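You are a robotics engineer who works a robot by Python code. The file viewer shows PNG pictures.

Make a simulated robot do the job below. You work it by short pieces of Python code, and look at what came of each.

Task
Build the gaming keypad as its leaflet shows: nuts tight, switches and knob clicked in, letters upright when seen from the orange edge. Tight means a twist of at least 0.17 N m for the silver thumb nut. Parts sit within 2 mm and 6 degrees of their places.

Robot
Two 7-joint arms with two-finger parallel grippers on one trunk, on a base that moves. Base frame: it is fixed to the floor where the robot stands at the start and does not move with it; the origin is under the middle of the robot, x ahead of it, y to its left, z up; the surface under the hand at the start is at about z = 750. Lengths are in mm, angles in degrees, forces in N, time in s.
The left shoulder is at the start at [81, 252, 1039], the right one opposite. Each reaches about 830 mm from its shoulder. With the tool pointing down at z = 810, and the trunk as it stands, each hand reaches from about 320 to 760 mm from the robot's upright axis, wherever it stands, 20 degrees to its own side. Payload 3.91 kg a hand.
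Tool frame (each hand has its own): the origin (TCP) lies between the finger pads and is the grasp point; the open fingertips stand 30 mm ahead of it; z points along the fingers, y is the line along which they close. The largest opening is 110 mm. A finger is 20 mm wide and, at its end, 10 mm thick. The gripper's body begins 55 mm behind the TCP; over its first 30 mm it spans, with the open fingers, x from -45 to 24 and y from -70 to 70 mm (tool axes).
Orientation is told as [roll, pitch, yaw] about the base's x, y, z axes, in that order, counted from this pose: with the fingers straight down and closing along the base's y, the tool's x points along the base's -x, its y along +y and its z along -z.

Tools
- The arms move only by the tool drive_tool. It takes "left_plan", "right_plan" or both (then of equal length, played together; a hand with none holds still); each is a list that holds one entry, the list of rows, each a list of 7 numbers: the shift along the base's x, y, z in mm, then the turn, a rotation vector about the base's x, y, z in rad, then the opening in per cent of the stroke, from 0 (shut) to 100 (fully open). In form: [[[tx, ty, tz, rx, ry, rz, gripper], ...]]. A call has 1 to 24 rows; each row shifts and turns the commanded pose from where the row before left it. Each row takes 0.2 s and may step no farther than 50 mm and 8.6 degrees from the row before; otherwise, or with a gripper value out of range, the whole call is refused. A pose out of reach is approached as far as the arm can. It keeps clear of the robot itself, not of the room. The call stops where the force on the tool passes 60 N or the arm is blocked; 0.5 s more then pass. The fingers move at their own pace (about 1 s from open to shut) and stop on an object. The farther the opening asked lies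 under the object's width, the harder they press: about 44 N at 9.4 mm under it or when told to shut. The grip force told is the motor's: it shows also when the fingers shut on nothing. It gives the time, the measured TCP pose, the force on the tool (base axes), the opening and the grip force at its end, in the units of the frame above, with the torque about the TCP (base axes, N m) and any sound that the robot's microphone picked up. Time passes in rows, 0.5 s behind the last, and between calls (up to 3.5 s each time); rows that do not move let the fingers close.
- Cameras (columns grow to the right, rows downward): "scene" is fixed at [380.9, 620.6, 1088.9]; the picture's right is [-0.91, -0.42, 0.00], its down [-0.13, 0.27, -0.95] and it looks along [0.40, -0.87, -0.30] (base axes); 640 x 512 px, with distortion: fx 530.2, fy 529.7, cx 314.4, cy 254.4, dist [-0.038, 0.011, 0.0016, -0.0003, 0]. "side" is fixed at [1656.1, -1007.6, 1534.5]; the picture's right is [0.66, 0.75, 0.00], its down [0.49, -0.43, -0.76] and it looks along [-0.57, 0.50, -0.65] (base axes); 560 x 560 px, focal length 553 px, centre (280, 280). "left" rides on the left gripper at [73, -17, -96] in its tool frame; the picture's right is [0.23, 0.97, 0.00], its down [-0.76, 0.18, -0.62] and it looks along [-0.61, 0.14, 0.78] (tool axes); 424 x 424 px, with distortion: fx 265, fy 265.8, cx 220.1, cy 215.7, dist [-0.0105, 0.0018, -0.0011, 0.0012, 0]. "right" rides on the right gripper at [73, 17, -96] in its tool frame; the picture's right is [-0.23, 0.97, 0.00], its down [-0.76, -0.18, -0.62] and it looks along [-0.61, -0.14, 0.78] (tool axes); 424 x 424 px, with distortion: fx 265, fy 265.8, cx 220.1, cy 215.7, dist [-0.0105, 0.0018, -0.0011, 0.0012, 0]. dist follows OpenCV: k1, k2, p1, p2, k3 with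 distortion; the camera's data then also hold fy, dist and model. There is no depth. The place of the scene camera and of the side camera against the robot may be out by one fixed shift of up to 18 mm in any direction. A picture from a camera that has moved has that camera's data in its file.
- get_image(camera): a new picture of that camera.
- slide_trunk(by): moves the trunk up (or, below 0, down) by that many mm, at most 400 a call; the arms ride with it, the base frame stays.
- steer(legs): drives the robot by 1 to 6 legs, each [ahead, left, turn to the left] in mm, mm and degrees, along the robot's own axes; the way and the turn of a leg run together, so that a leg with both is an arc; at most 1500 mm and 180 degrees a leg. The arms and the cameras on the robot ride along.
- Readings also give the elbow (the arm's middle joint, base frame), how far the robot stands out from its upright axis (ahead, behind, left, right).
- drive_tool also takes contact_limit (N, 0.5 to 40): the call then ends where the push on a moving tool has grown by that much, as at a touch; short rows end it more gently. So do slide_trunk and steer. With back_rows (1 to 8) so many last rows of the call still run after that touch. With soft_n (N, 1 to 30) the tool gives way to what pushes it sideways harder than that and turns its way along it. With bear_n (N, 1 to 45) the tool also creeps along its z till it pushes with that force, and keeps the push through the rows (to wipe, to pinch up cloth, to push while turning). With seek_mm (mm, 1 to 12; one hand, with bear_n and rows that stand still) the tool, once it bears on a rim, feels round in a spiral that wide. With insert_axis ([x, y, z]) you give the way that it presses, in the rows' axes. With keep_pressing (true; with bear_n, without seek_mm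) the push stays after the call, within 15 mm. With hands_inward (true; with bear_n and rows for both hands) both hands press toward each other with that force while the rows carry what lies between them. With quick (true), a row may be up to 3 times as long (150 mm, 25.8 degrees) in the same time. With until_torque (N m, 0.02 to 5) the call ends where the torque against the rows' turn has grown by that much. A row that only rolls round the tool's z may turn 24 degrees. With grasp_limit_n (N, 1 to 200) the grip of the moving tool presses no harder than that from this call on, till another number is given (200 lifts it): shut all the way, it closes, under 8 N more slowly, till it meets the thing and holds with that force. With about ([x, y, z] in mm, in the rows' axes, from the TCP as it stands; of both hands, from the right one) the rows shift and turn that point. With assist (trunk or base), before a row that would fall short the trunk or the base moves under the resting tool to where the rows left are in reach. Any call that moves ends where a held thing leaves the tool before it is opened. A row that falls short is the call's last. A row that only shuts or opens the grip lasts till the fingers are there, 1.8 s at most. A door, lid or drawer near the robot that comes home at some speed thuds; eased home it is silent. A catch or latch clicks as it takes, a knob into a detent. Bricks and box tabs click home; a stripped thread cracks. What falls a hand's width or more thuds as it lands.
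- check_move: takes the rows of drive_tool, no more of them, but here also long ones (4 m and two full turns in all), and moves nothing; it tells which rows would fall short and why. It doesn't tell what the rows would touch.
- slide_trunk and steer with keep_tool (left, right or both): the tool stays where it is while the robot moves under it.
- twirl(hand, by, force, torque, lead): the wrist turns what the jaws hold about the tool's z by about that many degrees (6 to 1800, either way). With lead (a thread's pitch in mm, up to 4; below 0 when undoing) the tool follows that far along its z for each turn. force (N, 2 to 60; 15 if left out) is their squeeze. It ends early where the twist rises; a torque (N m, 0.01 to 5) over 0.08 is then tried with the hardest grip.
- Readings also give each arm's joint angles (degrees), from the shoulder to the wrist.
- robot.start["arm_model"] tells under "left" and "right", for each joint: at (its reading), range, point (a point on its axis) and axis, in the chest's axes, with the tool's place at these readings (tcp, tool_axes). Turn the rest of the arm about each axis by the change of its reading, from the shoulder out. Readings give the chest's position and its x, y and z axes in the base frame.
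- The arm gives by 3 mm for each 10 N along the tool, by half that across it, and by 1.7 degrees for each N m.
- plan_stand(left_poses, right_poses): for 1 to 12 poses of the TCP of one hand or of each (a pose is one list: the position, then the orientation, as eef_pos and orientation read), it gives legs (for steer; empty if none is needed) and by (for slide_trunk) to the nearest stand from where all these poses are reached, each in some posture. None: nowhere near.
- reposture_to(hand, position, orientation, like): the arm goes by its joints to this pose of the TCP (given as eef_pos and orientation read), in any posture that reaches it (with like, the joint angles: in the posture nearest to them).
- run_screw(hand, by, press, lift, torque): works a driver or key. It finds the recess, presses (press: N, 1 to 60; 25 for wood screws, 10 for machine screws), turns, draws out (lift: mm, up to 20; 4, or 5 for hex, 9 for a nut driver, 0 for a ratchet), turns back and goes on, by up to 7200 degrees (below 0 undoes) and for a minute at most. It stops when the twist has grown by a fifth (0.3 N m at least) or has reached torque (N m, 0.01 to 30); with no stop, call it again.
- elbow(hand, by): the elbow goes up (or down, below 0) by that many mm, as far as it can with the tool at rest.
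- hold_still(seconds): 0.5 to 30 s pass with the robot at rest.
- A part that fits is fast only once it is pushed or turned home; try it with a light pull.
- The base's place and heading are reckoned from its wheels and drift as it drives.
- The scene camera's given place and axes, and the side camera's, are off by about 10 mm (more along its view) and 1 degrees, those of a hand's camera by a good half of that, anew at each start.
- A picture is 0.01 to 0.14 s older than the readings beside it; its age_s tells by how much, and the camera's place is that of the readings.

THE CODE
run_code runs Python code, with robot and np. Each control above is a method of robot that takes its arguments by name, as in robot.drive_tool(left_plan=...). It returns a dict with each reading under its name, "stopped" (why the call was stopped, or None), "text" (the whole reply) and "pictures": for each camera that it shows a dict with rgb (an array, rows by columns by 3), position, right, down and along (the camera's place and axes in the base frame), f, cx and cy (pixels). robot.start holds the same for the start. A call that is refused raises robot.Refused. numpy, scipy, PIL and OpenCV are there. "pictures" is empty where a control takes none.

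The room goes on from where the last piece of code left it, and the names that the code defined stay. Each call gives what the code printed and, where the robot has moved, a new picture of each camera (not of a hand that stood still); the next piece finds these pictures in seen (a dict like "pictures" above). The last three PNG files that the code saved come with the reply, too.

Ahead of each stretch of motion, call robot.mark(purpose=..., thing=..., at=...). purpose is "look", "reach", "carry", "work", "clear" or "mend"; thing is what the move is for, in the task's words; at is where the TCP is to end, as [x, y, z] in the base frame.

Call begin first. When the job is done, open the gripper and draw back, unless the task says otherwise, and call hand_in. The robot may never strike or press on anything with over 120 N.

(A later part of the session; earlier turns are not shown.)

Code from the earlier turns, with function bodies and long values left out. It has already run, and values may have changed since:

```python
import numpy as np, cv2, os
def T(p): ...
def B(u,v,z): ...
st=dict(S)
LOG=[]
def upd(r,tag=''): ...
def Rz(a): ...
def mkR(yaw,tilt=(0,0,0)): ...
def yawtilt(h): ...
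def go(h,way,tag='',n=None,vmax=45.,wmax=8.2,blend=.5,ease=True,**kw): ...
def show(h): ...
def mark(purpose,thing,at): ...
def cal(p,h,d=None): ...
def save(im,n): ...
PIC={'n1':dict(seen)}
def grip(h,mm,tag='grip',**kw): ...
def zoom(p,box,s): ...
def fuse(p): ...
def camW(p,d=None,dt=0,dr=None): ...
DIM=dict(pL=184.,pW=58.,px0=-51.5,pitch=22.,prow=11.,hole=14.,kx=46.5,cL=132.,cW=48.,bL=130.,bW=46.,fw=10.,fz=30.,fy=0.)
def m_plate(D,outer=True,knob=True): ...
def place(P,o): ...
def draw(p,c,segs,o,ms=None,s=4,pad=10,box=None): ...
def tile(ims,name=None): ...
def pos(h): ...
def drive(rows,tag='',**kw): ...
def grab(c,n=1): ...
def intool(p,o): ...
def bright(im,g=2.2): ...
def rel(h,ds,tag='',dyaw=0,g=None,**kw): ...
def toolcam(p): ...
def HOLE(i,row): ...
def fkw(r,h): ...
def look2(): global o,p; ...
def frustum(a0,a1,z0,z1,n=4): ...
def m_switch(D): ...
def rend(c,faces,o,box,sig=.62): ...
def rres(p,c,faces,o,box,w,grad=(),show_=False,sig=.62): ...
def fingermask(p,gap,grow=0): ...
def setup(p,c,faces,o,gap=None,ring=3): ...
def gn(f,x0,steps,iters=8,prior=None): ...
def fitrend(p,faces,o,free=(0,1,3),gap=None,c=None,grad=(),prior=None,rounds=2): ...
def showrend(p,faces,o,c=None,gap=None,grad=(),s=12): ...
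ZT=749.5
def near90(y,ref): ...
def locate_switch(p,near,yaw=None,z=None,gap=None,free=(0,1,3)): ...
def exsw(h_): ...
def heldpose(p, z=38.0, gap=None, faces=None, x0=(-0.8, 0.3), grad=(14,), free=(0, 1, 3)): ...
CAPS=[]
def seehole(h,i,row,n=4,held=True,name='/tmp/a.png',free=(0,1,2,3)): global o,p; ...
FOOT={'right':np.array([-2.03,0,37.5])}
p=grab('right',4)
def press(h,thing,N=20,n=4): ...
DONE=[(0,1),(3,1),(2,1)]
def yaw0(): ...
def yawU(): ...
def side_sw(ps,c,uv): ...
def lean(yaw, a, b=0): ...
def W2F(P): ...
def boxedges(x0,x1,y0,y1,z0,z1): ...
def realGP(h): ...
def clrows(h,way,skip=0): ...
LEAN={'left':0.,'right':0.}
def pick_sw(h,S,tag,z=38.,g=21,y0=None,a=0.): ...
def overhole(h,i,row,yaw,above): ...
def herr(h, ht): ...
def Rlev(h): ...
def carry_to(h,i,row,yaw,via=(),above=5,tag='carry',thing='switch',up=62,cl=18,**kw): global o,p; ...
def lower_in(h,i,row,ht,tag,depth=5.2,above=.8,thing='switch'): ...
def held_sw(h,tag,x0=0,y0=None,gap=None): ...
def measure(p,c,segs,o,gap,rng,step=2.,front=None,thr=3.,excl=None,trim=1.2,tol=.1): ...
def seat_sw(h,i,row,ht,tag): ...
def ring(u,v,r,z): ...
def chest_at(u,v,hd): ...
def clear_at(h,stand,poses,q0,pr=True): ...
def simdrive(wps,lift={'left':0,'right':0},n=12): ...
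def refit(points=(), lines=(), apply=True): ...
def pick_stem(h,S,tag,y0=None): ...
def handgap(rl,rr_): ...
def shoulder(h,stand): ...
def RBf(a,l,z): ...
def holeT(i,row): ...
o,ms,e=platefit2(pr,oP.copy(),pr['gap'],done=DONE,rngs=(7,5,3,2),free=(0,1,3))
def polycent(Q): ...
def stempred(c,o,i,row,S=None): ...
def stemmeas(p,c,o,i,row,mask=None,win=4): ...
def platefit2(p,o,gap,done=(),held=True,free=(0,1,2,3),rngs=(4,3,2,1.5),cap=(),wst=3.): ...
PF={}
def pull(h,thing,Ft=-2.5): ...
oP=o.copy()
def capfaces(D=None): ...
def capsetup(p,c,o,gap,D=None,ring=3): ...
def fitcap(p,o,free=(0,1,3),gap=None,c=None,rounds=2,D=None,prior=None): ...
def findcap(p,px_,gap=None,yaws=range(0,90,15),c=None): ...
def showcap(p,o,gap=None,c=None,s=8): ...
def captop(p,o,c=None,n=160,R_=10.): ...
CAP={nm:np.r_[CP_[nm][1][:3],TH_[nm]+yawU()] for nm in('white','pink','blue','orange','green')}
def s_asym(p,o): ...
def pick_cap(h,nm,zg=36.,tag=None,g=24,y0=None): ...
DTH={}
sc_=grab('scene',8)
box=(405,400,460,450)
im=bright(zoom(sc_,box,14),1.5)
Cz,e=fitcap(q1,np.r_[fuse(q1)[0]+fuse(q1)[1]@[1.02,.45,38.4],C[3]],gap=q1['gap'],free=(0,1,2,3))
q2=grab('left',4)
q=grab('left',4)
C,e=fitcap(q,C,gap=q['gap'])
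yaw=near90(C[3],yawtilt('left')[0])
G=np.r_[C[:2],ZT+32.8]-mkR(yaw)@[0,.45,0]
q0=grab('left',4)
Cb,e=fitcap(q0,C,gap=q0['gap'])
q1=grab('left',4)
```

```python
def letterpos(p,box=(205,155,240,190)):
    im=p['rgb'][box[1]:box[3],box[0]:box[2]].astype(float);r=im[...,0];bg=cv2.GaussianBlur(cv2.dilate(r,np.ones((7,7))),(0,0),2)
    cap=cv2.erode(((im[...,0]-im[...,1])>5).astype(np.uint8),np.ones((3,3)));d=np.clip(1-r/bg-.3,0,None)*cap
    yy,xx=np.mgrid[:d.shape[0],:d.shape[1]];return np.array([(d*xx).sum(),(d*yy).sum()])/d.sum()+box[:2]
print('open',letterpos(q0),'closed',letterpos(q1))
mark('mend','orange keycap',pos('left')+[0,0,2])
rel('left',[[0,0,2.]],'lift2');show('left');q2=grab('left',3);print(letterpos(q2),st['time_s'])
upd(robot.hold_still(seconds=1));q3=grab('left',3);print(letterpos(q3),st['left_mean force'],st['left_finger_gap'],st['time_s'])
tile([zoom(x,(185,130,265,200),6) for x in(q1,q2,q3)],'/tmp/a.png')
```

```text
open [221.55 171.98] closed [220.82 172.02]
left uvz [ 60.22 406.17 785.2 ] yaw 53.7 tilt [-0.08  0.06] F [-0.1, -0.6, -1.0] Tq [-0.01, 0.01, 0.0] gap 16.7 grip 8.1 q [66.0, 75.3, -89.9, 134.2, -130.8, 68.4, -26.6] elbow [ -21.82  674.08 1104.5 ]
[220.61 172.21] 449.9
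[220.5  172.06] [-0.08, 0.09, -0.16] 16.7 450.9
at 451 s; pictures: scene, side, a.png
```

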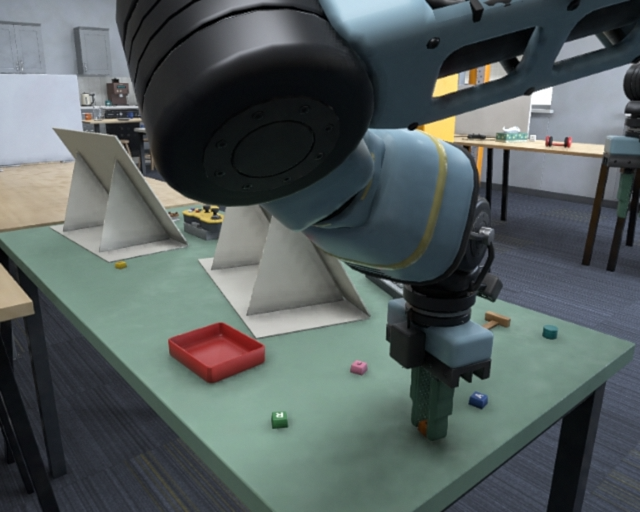

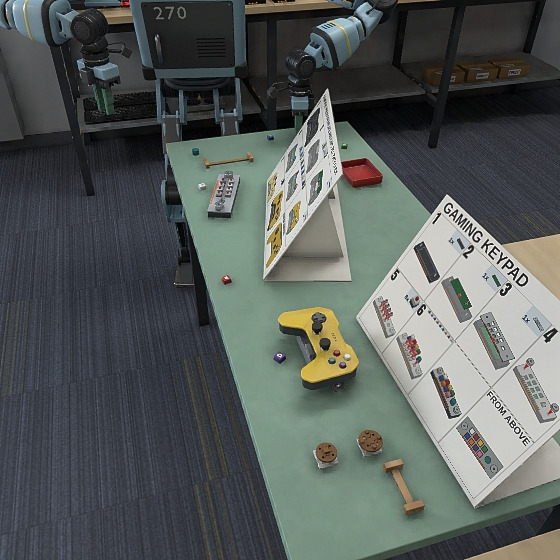

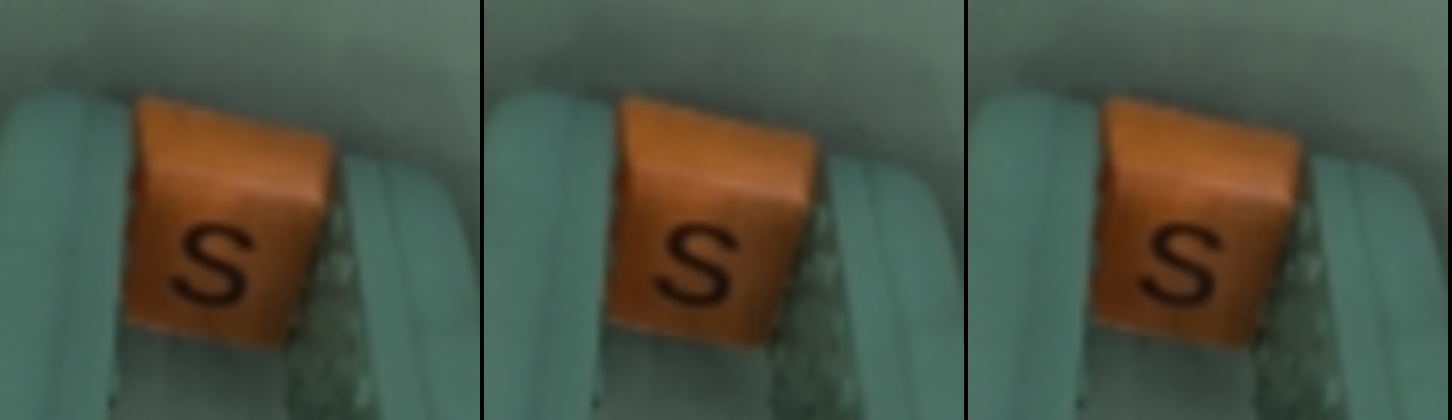

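```python
FOOT['left']=np.array([.5,.45,33.]);DTH['left']=90.;LEAN['left']=0.
yp=oP[3]-90+360
ht=carry_to('left',1,-1,yp,up=32,via=[dict(p=B(120,330,852),yaw=95,r=50),dict(p=B(235,170,866),yaw=185,r=90)],above=19,tag='orange_over',thing='orange keycap',cl=40)
print(PF['stems'],PF['sd'],letterpos(p))
save(draw(p,camW(p),m_plate(DIM),o,s=4,box=(100,40,360,260)),'/tmp/a.png')
```

```text
left clearance {'upper': (162, 21), 'elbow': (153, 21), 'fore': (116, 19), 'wrist': (135, 12), 'body': (93, 14), 'fing': (110, 16)} of 24 ik err 0.0 q [81.0, 7.0, -64.0, 57.0, -126.0, 90.0, 123.0] elbow [ 134.  339. 1031.]
every row is in reach
left uvz [335.94 106.07 825.91] yaw 227.6 tilt [-0.14 -0.01] F [-0.6, -0.1, -0.3] Tq [-0.01, -0.03, 0.0] gap 16.7 grip 8.2 q [81.3, 7.2, -63.5, 57.4, -126.7, 90.4, 123.1] elbow [ 131.61  338.59 1027.8 ]
plate [365.88 108.75 771.97] yaw -42.26 e 0.14 54 hole in tool [ 1.45 -0.04 53.77] dyaw 0.14
err [ 0.95 -0.49 20.77]
5 [0.03 0.03 0.07 0.03] [219.99 171.09]
at 456 s; pictures: scene, left, side, a.png
```

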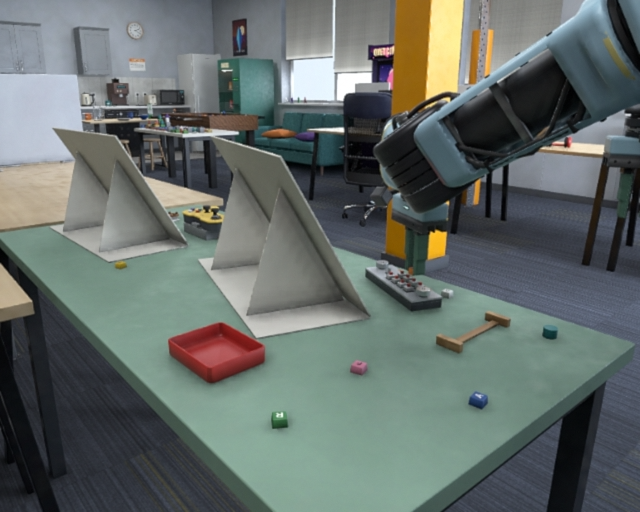

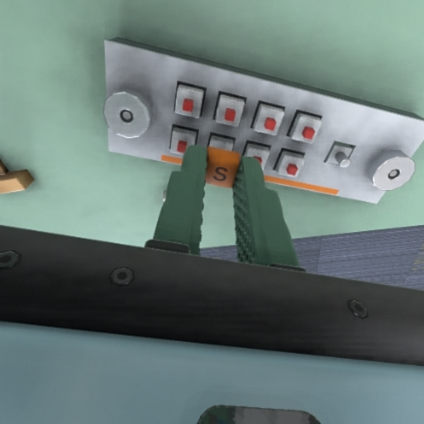

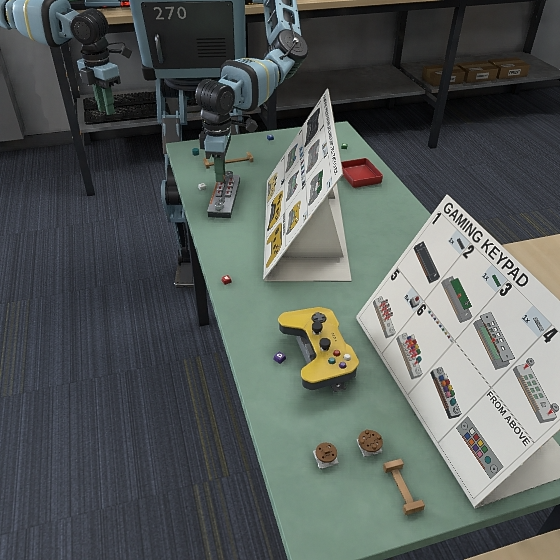

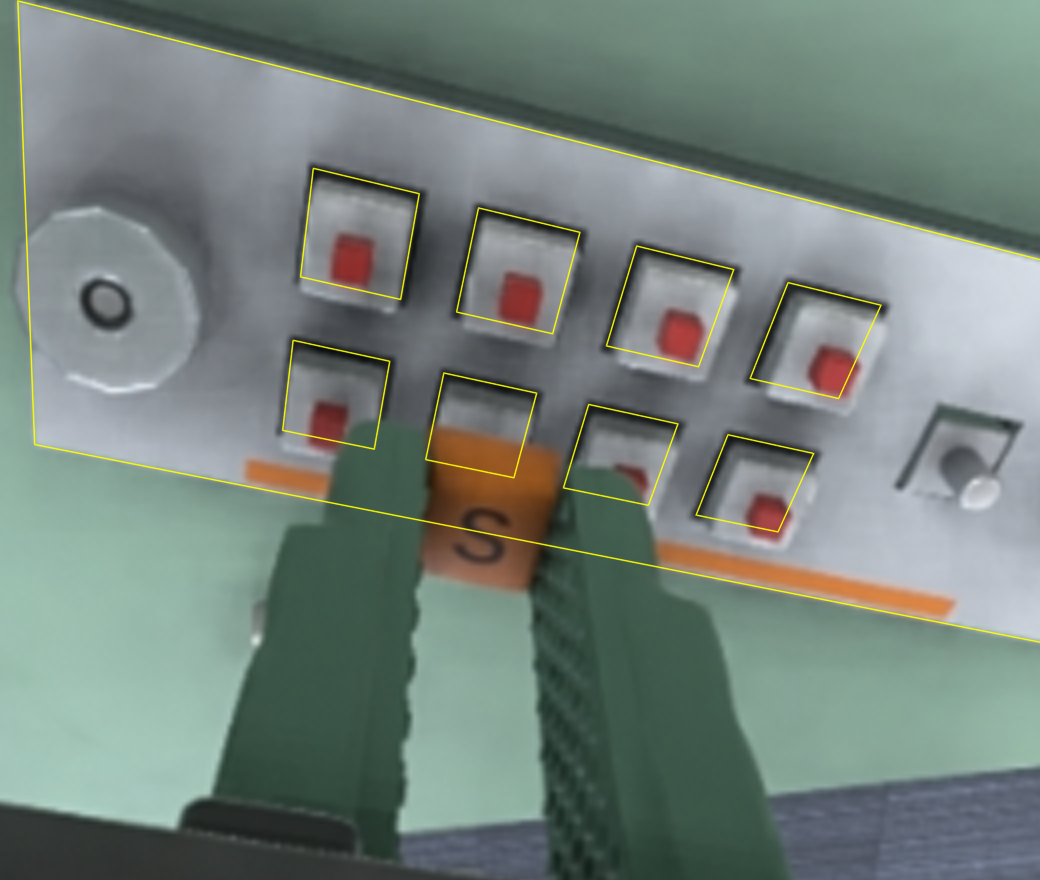

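```python
def heldcap(q,z,x0=0.5,free=(0,1,3)):
    c=toolcam(q);Fm=np.diag([1,-1,-1.]);c2=dict(c)
    for k in('position','right','down','along'):c2[k]=Fm@c[k]
    y0={'left':.45,'right':0.}[q['hand']]
    oo,e=fitcap(q,[x0,-y0,-z,0],free=free,gap=q['gap'],c=c2);return np.r_[oo[0],-oo[1],-oo[2],oo[3]],e,c2,oo
for q in(q1,q3,p):print(heldcap(q,33.)[0].round(2))
tile([zoom(x,(185,130,265,200),7) for x in(q3,p)],'/tmp/b.png')
h='left';e=herr(h,ht);m=np.r_[e[:2]*.8,e[2]-14.2]
mark('carry','orange keycap',pos(h)+Rlev(h)@(e-[0,0,7.5]))
rel(h,[Rlev(h)@m*f for f in(.6,.4)],'orange_low');ht=seehole(h,1,-1,name=None);print(herr(h,ht).round(2));show(h)
```

```text
[ 0.55  1.53 33.   -2.06]
[ 0.73  0.91 33.   -1.61]
[ 0.65  1.48 33.   -3.39]
plate [366.14 108.81 771.5 ] yaw -42.21 e 0.14 51 hole in tool [ 0.25  0.93 46.56] dyaw 0.19
[-0.25  0.48 13.56]
left uvz [336.44 107.39 818.06] yaw 227.6 tilt [-0.14 -0.01] F [0.1, -0.6, -0.3] Tq [0.01, -0.03, 0.02] gap 16.7 grip 7.9 q [80.8, 7.2, -63.7, 56.9, -126.9, 89.6, 122.8] elbow [ 133.41  341.36 1026.8 ]
at 457 s; pictures: scene, left, side, b.png
```

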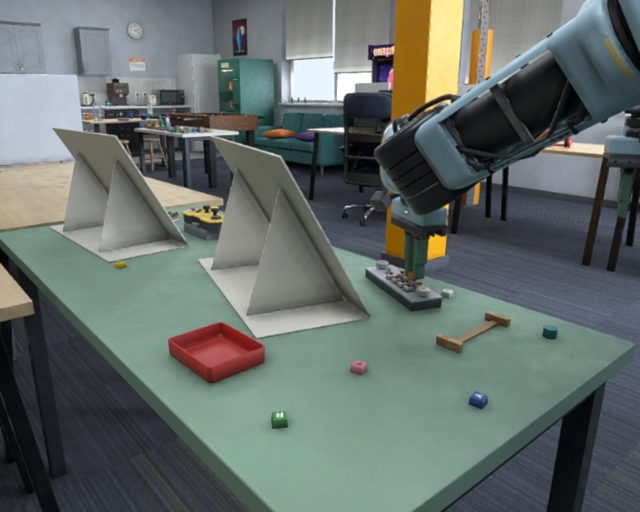

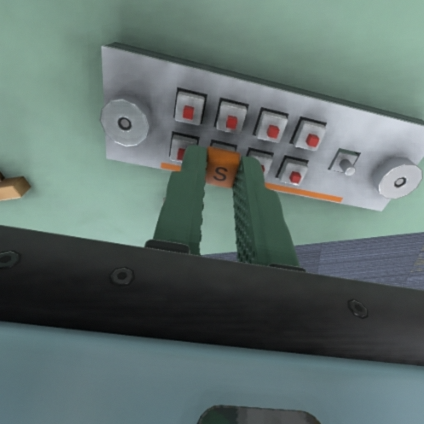

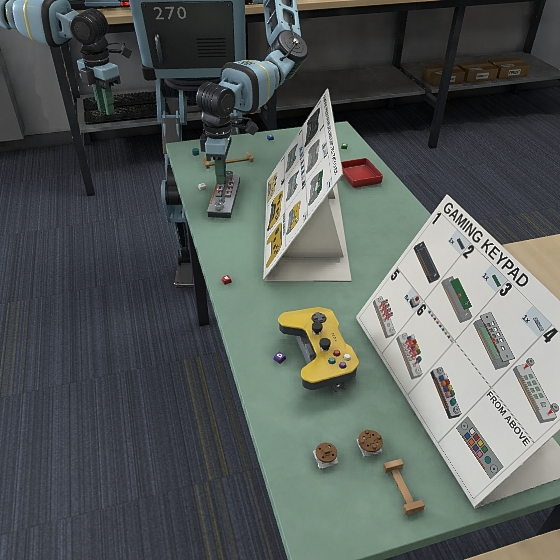

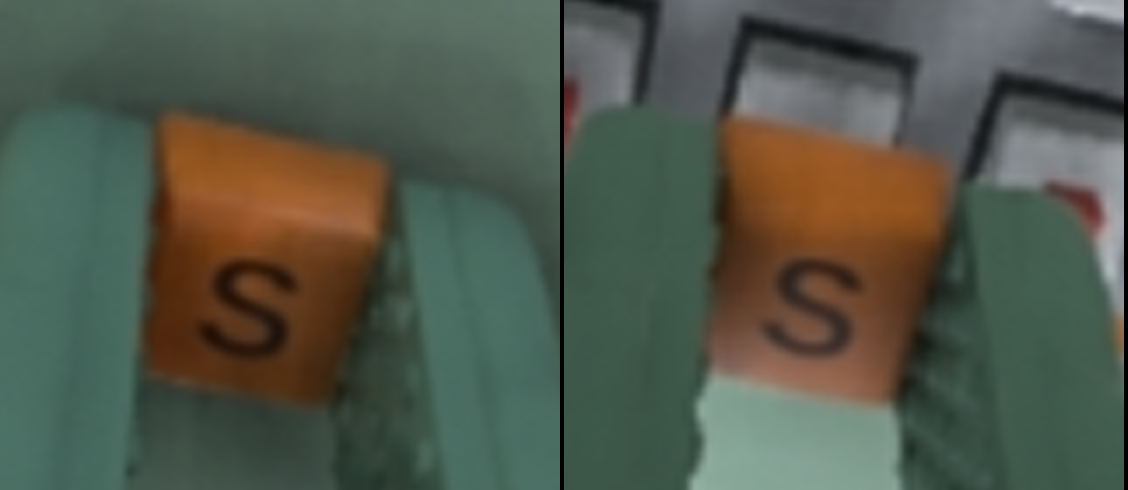

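```python
e=herr(h,ht);l=Rlev(h)@np.r_[e[:2]*.7,0]
r=rel(h,[l+[0,0,-.6]]+[[0,0,-1.2]]*7,'orange_in',contact_limit=4);show(h)
ht=seehole(h,1,-1,name=None);print(herr(h,ht).round(2),heldcap(p,33.)[0].round(2))
save(zoom(p,(150,90,310,220),6),'/tmp/a.png')
```

```text
STOPPED: stopped in row 8 (left hand): the force on the tool changed by as much as was asked; the commanded pose now lies on the row's line, as far along as the tool got
left uvz [335.46 106.28 811.78] yaw 228.1 tilt [0.27 0.16] F [1.4, 0.2, 0.2] Tq [0.0, -0.01, 0.0] gap 16.7 grip 8.0 q [80.7, 6.4, -63.9, 55.2, -127.1, 89.0, 122.7] elbow [ 130.91  333.89 1026.  ]
plate [365.25 108.48 771.68] yaw -42.24 e 0.10 51 hole in tool [ 1.33  0.43 40.48] dyaw -0.34
[ 0.83 -0.02  7.48] [ 1.21  1.78 33.   -0.91]
at 459 s; pictures: scene, left, side, a.png
```

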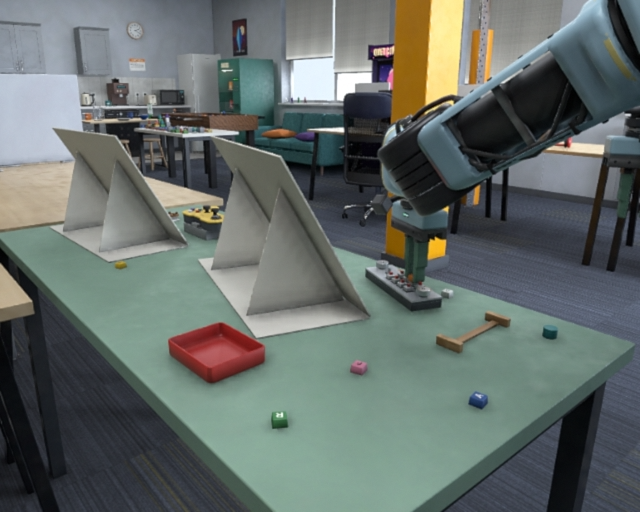

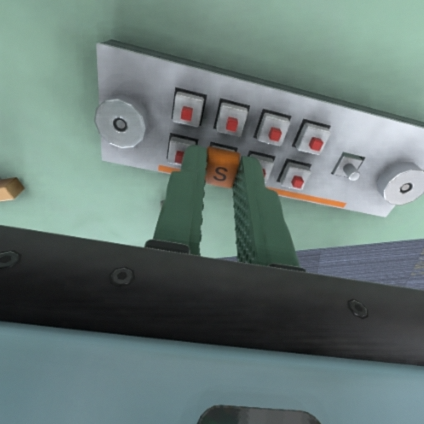

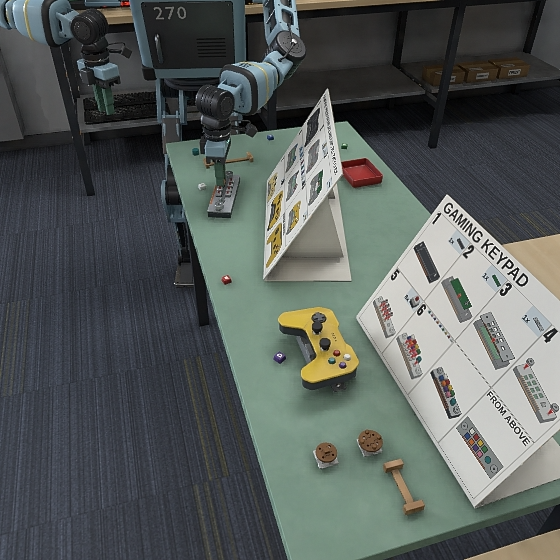

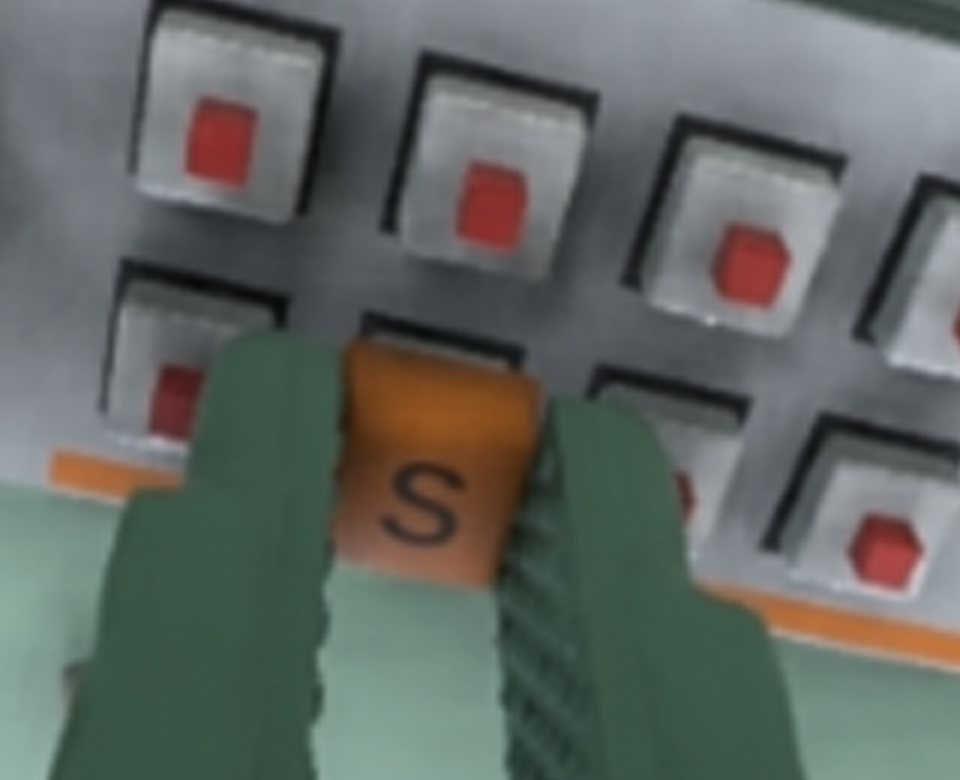

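```python
sn=press(h,'orange keycap',N=10,n=3);print(sn)
ht=seehole(h,1,-1,name=None);print(herr(h,ht).round(2),heldcap(p,33.)[0].round(2),letterpos(p))
save(zoom(p,(150,90,310,220),6),'/tmp/a.png')
```

```text
left uvz [336.64 106.   809.02] yaw 228.2 tilt [0.21 0.08] F [-0.2, 0.9, 6.2] Tq [0.04, 0.01, 0.03] gap 17.4 grip 10.3 q [80.5, 6.1, -64.0, 54.4, -127.2, 88.3, 122.4] elbow [ 130.69  332.29 1026.1 ]
False
plate [365.92 109.   771.14] yaw -42.14 e 0.12 50 hole in tool [ 1.31  0.32 37.1 ] dyaw -0.34
[ 0.81 -0.13  4.1 ] [ 0.64  1.36 33.   -0.56] [220.31 175.23]
at 460 s; pictures: scene, left, side, a.png
```

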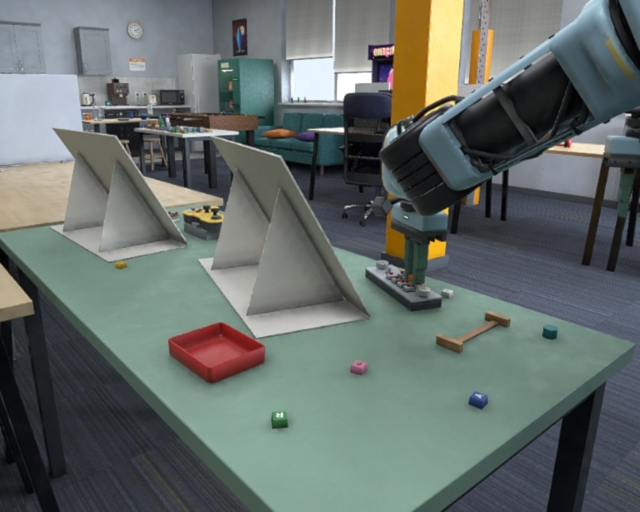

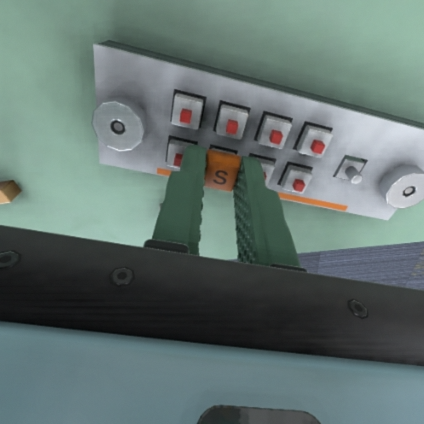

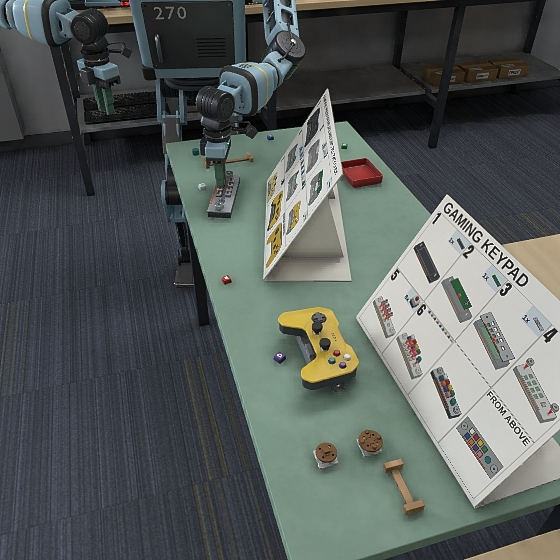

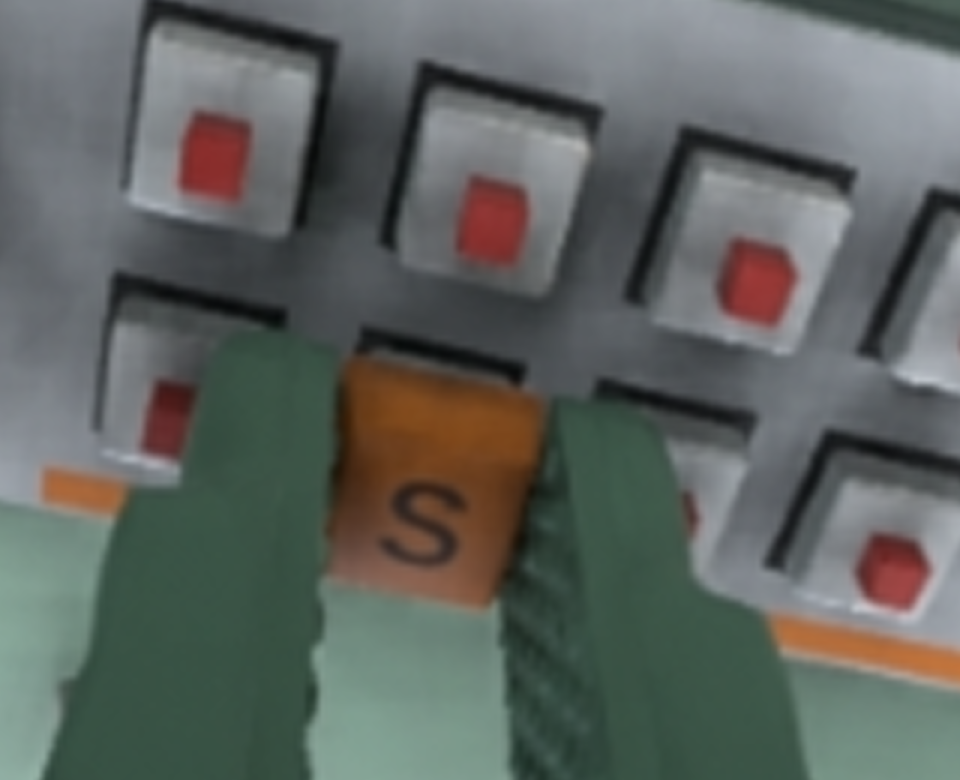

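```python
pA=p
mark('work','orange keycap',pos(h)+[0,0,2])
rel(h,[[0,0,1.6]]*3+[[0,0,0]]*2,'orange_pull');show(h);print(st['left_mean force'])
ht=seehole(h,1,-1,name=None);print(herr(h,ht).round(2),letterpos(p))
tile([zoom(x,(170,120,280,210),7) for x in(pA,p)],'/tmp/a.png')
```

```text
left uvz [335.87 104.19 811.91] yaw 228.1 tilt [0.21 0.08] F [-0.5, 0.5, 2.2] Tq [-0.03, 0.0, -0.01] gap 17.0 grip 8.7 q [80.7, 6.3, -64.0, 55.1, -127.2, 88.8, 122.8] elbow [ 133.74  333.3  1029.  ]
[0.66, -0.08, 0.64]
plate [365.54 108.57 771.78] yaw -42.24 e 0.11 50 hole in tool [ 1.82  0.4  39.89] dyaw -0.34
[ 1.32 -0.05  6.89] [220.55 171.66]
at 461 s; pictures: scene, side, a.png
```

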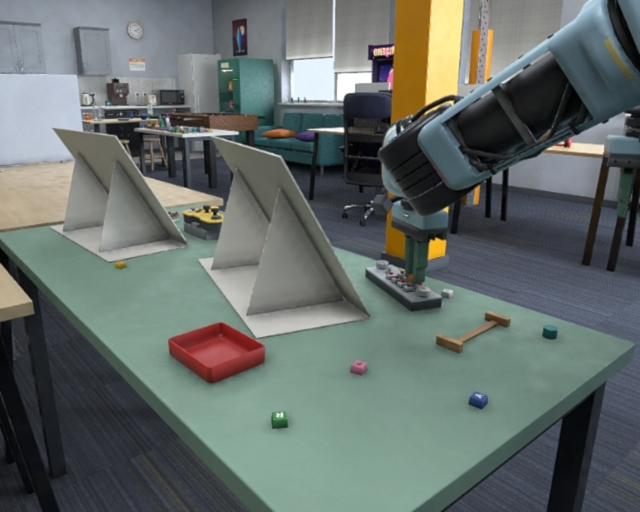

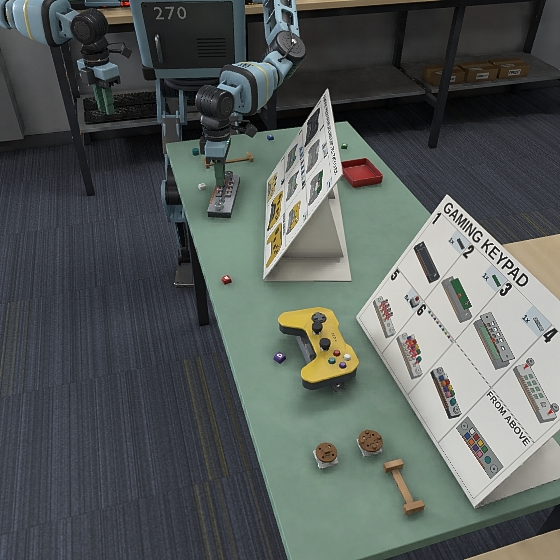

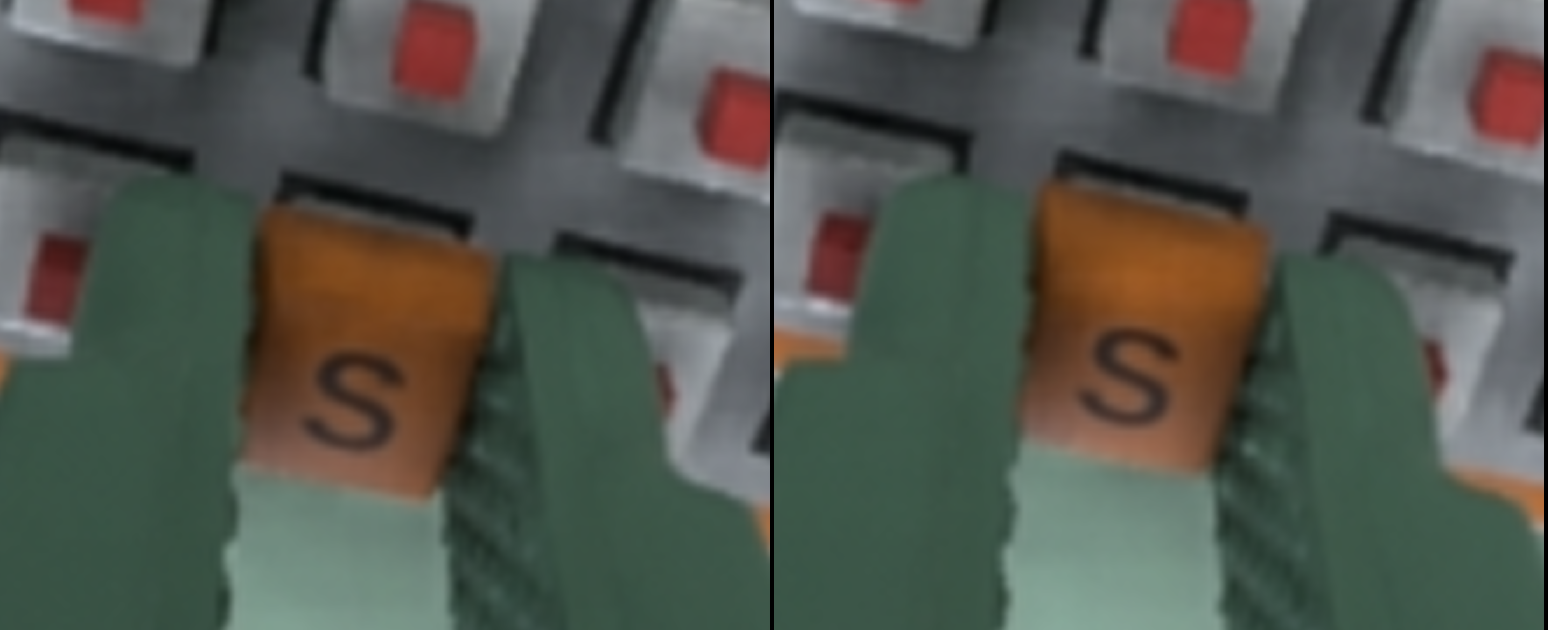

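```python
mark('clear','orange keycap',pos(h)+[0,0,12])
drive({h:[[0,0,0,0,0,0,20.2/1.1],[0,0,5,0,0,0,20.2/1.1],[0,0,7,0,0,0,20.2/1.1]]},'orange_off');show(h)
def seatcheck(h,i,row,th=None,n=4,save_=True):
    global o,p
    p=grab(h,n);o,ms,e=platefit2(p,o,p['gap'],done=DONE,held=False,cap=CAPS)
    H=place(HOLE(i,row)+[0,0,7.4],o);out=[]
    for fr in((2,3),(0,1,2,3)):
        cc,e=fitcap(p,[*H,o[3]],free=fr,gap=p['gap']);out.append(np.r_[Rz(-o[3])@(cc[:3]-place(HOLE(i,row),o)),cc[3]-o[3],e].round(2))
    print('cap vs hole',out,'stems',PF['stems'],'hole in tool',intool(p,place(HOLE(i,row),o)).round(2))
    if save_: tile([showcap(p,cc,s=8),zoom(p,(130,70,330,230),5)],'/tmp/a.png')
    return out
CAPS=[(1,-1)];CAPZ=(6,18)
seatcheck(h,1,-1)
```

```text
left uvz [335.96 105.83 819.53] yaw 228.2 tilt [0.2  0.22] F [0.0, 0.2, -4.4] Tq [0.0, 0.01, 0.08] gap 18.6 grip 0.0 q [81.2, 6.9, -63.7, 56.6, -126.7, 90.1, 123.4] elbow [ 133.94  336.29 1029.8 ]
cap vs hole [array([ 0.  ,  0.  ,  5.97,  4.55, 11.91]), array([  1.7 ,  -9.65, -10.35,   2.04,   7.77])] stems 5 hole in tool [ 0.65  1.33 47.35]
at 462 s; pictures: scene, left, side, a.png
```

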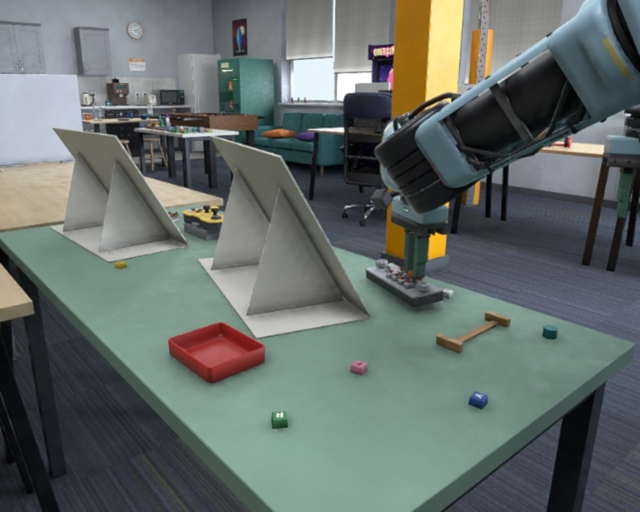

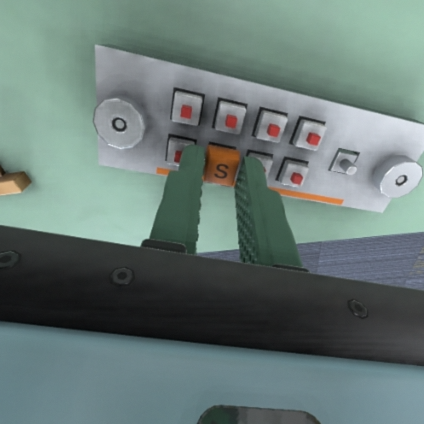

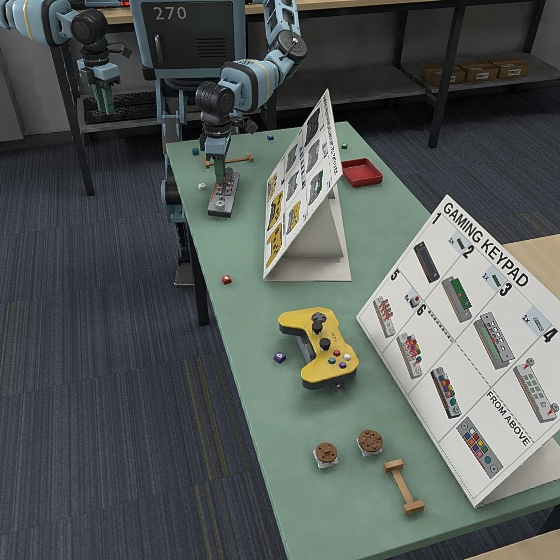

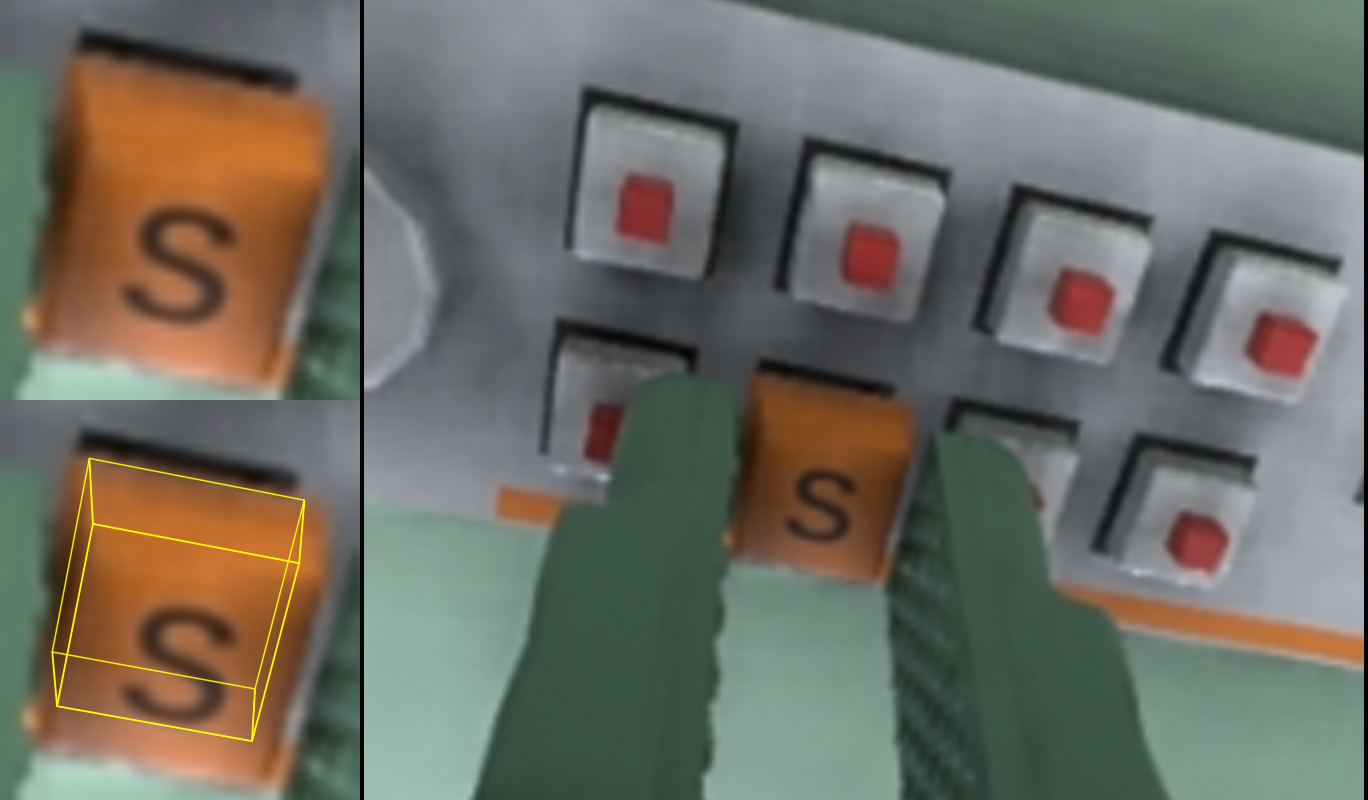

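```python
mark('mend','keypad',pos(h)+[0,0,-8])
rel(h,[[0,0,-2.2]]*4+[[0,0,-1.2],[0,0,-1.]],'keypad_down',contact_limit=6);show(h)
o=oP.copy();p=grab(h,4);o,ms,e=platefit2(p,o,p['gap'],done=DONE,held=False,cap=CAPS,rngs=(6,4,3,2))
print(T(o[:3]),o[3],e,PF['stems'],intool(p,place(HOLE(1,-1),o)))
save(draw(p,camW(p),m_plate(DIM),o,s=4,box=(90,30,350,250)),'/tmp/a.png')
```

```text
STOPPED: stopped in row 6 (left hand): the force on the tool changed by as much as was asked; the commanded pose now lies on the row's line, as far along as the tool got
left uvz [336.28 106.61 813.67] yaw 228.1 tilt [0.21 0.08] F [-0.3, 0.9, 1.0] Tq [0.0, -0.05, 0.03] gap 19.7 grip 0.2 q [80.8, 6.6, -64.0, 55.8, -127.0, 89.2, 123.1] elbow [ 131.91  338.38 1028.1 ]
[363.42 109.54 771.15] -41.42133702541174 0.15886454695139324 5 [ 0.28 -0.99 42.66]
at 464 s; pictures: scene, left, side, a.png
```

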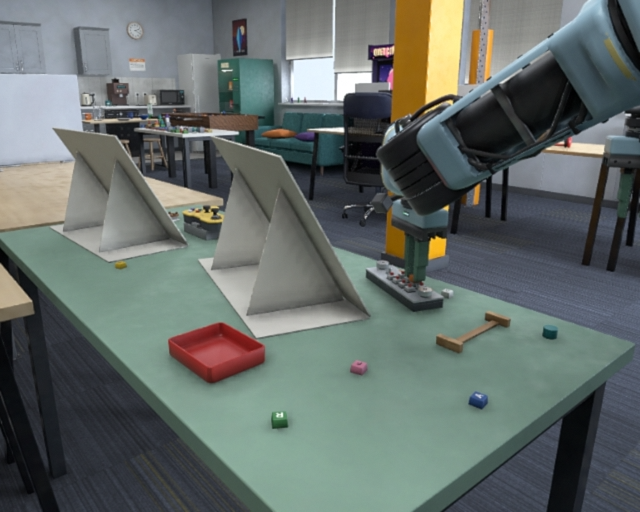

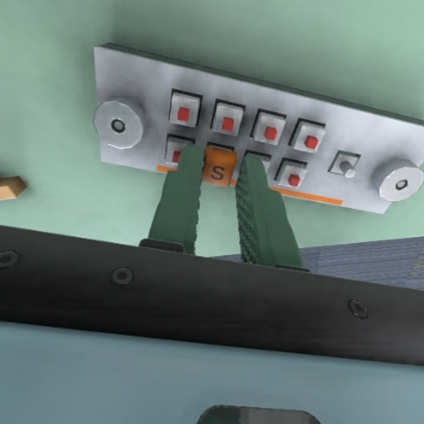

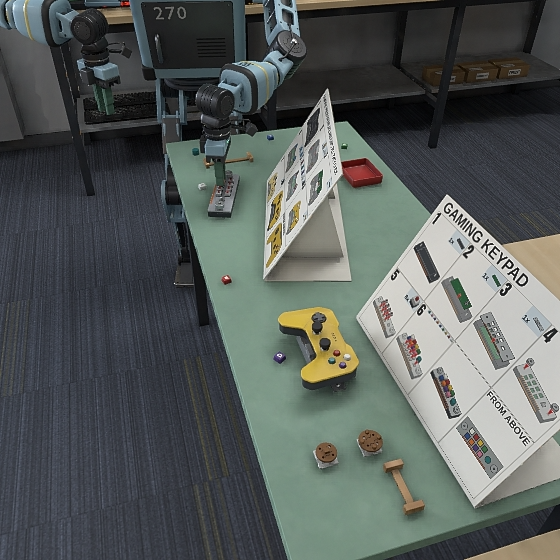

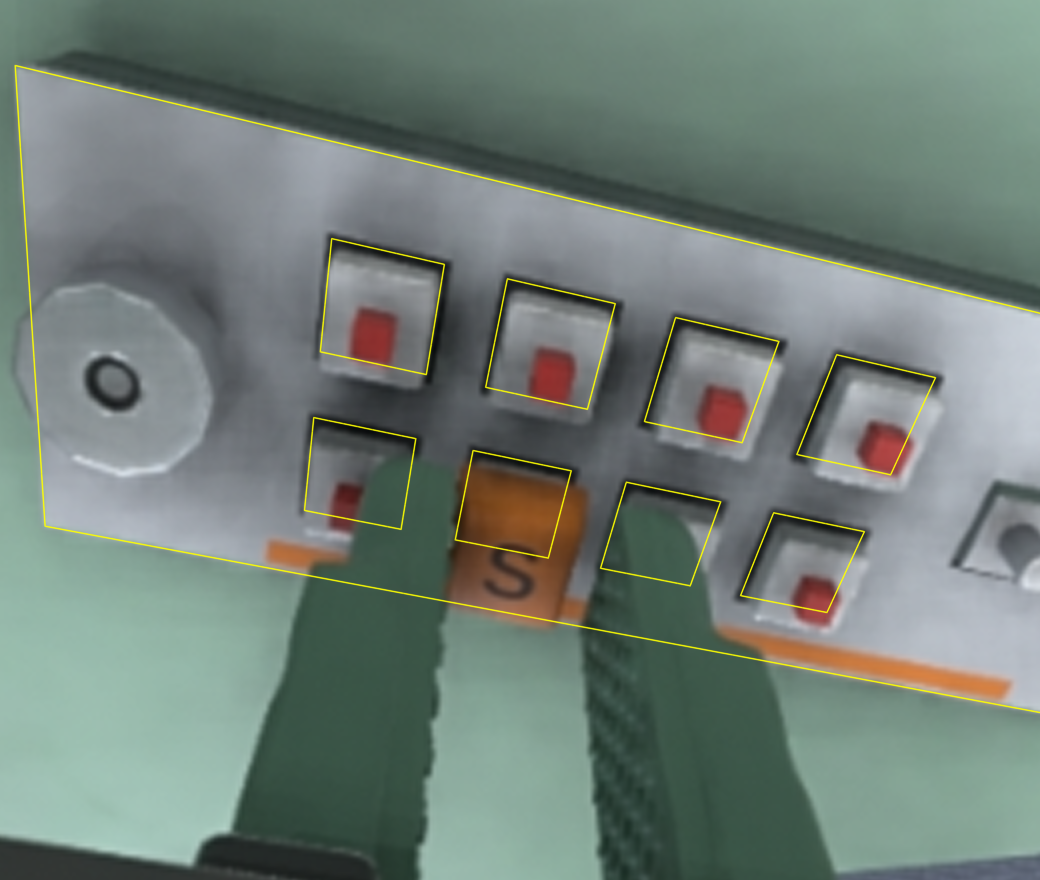

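```python
oP=o.copy()
mark('clear','orange keycap',pos(h)+[0,0,9])
l=Rlev(h)@np.array([.3,-1.2,0])
rel(h,[[0,0,2.5],l+[0,0,6]],'orange_off2');show(h)
def seatcheck(h,i,row,n=4,save_=True):
    global o,p
    p=grab(h,n);o,ms,e=platefit2(p,o,p['gap'],done=DONE,held=False,cap=CAPS)
    H=place(HOLE(i,row)+[0,0,7.4],o)
    cc,e=fitcap(p,[*H,o[3]],free=(0,1,2,3),gap=p['gap'],prior=[.3,.3,3,3]);out=np.r_[Rz(-o[3])@(cc[:3]-place(HOLE(i,row),o)),cc[3]-o[3],e].round(2)
    print('plate',T(o[:3]),round(o[3],2),'cap vs hole',out,'stems',PF['stems'],'hole in tool',intool(p,place(HOLE(i,row),o)).round(2))
    if save_: tile([showcap(p,cc,s=8),zoom(p,(130,70,330,230),5)],'/tmp/a.png')
    return out
seatcheck(h,1,-1)
```

```text
left uvz [334.26 106.95 822.06] yaw 228.1 tilt [0.21 0.08] F [0.0, -0.4, 0.0] Tq [0.03, -0.02, 0.04] gap 19.7 grip 0.0 q [81.0, 7.3, -63.8, 57.5, -126.7, 90.2, 123.7] elbow [ 133.77  340.21 1028.9 ]
plate [362.88 109.05 772.35] -41.34 cap vs hole [ 0.15 -0.38  6.53 -2.68  7.49] stems 5 hole in tool [-0.33  0.3  49.64]
at 465 s; pictures: scene, left, side, a.png
```

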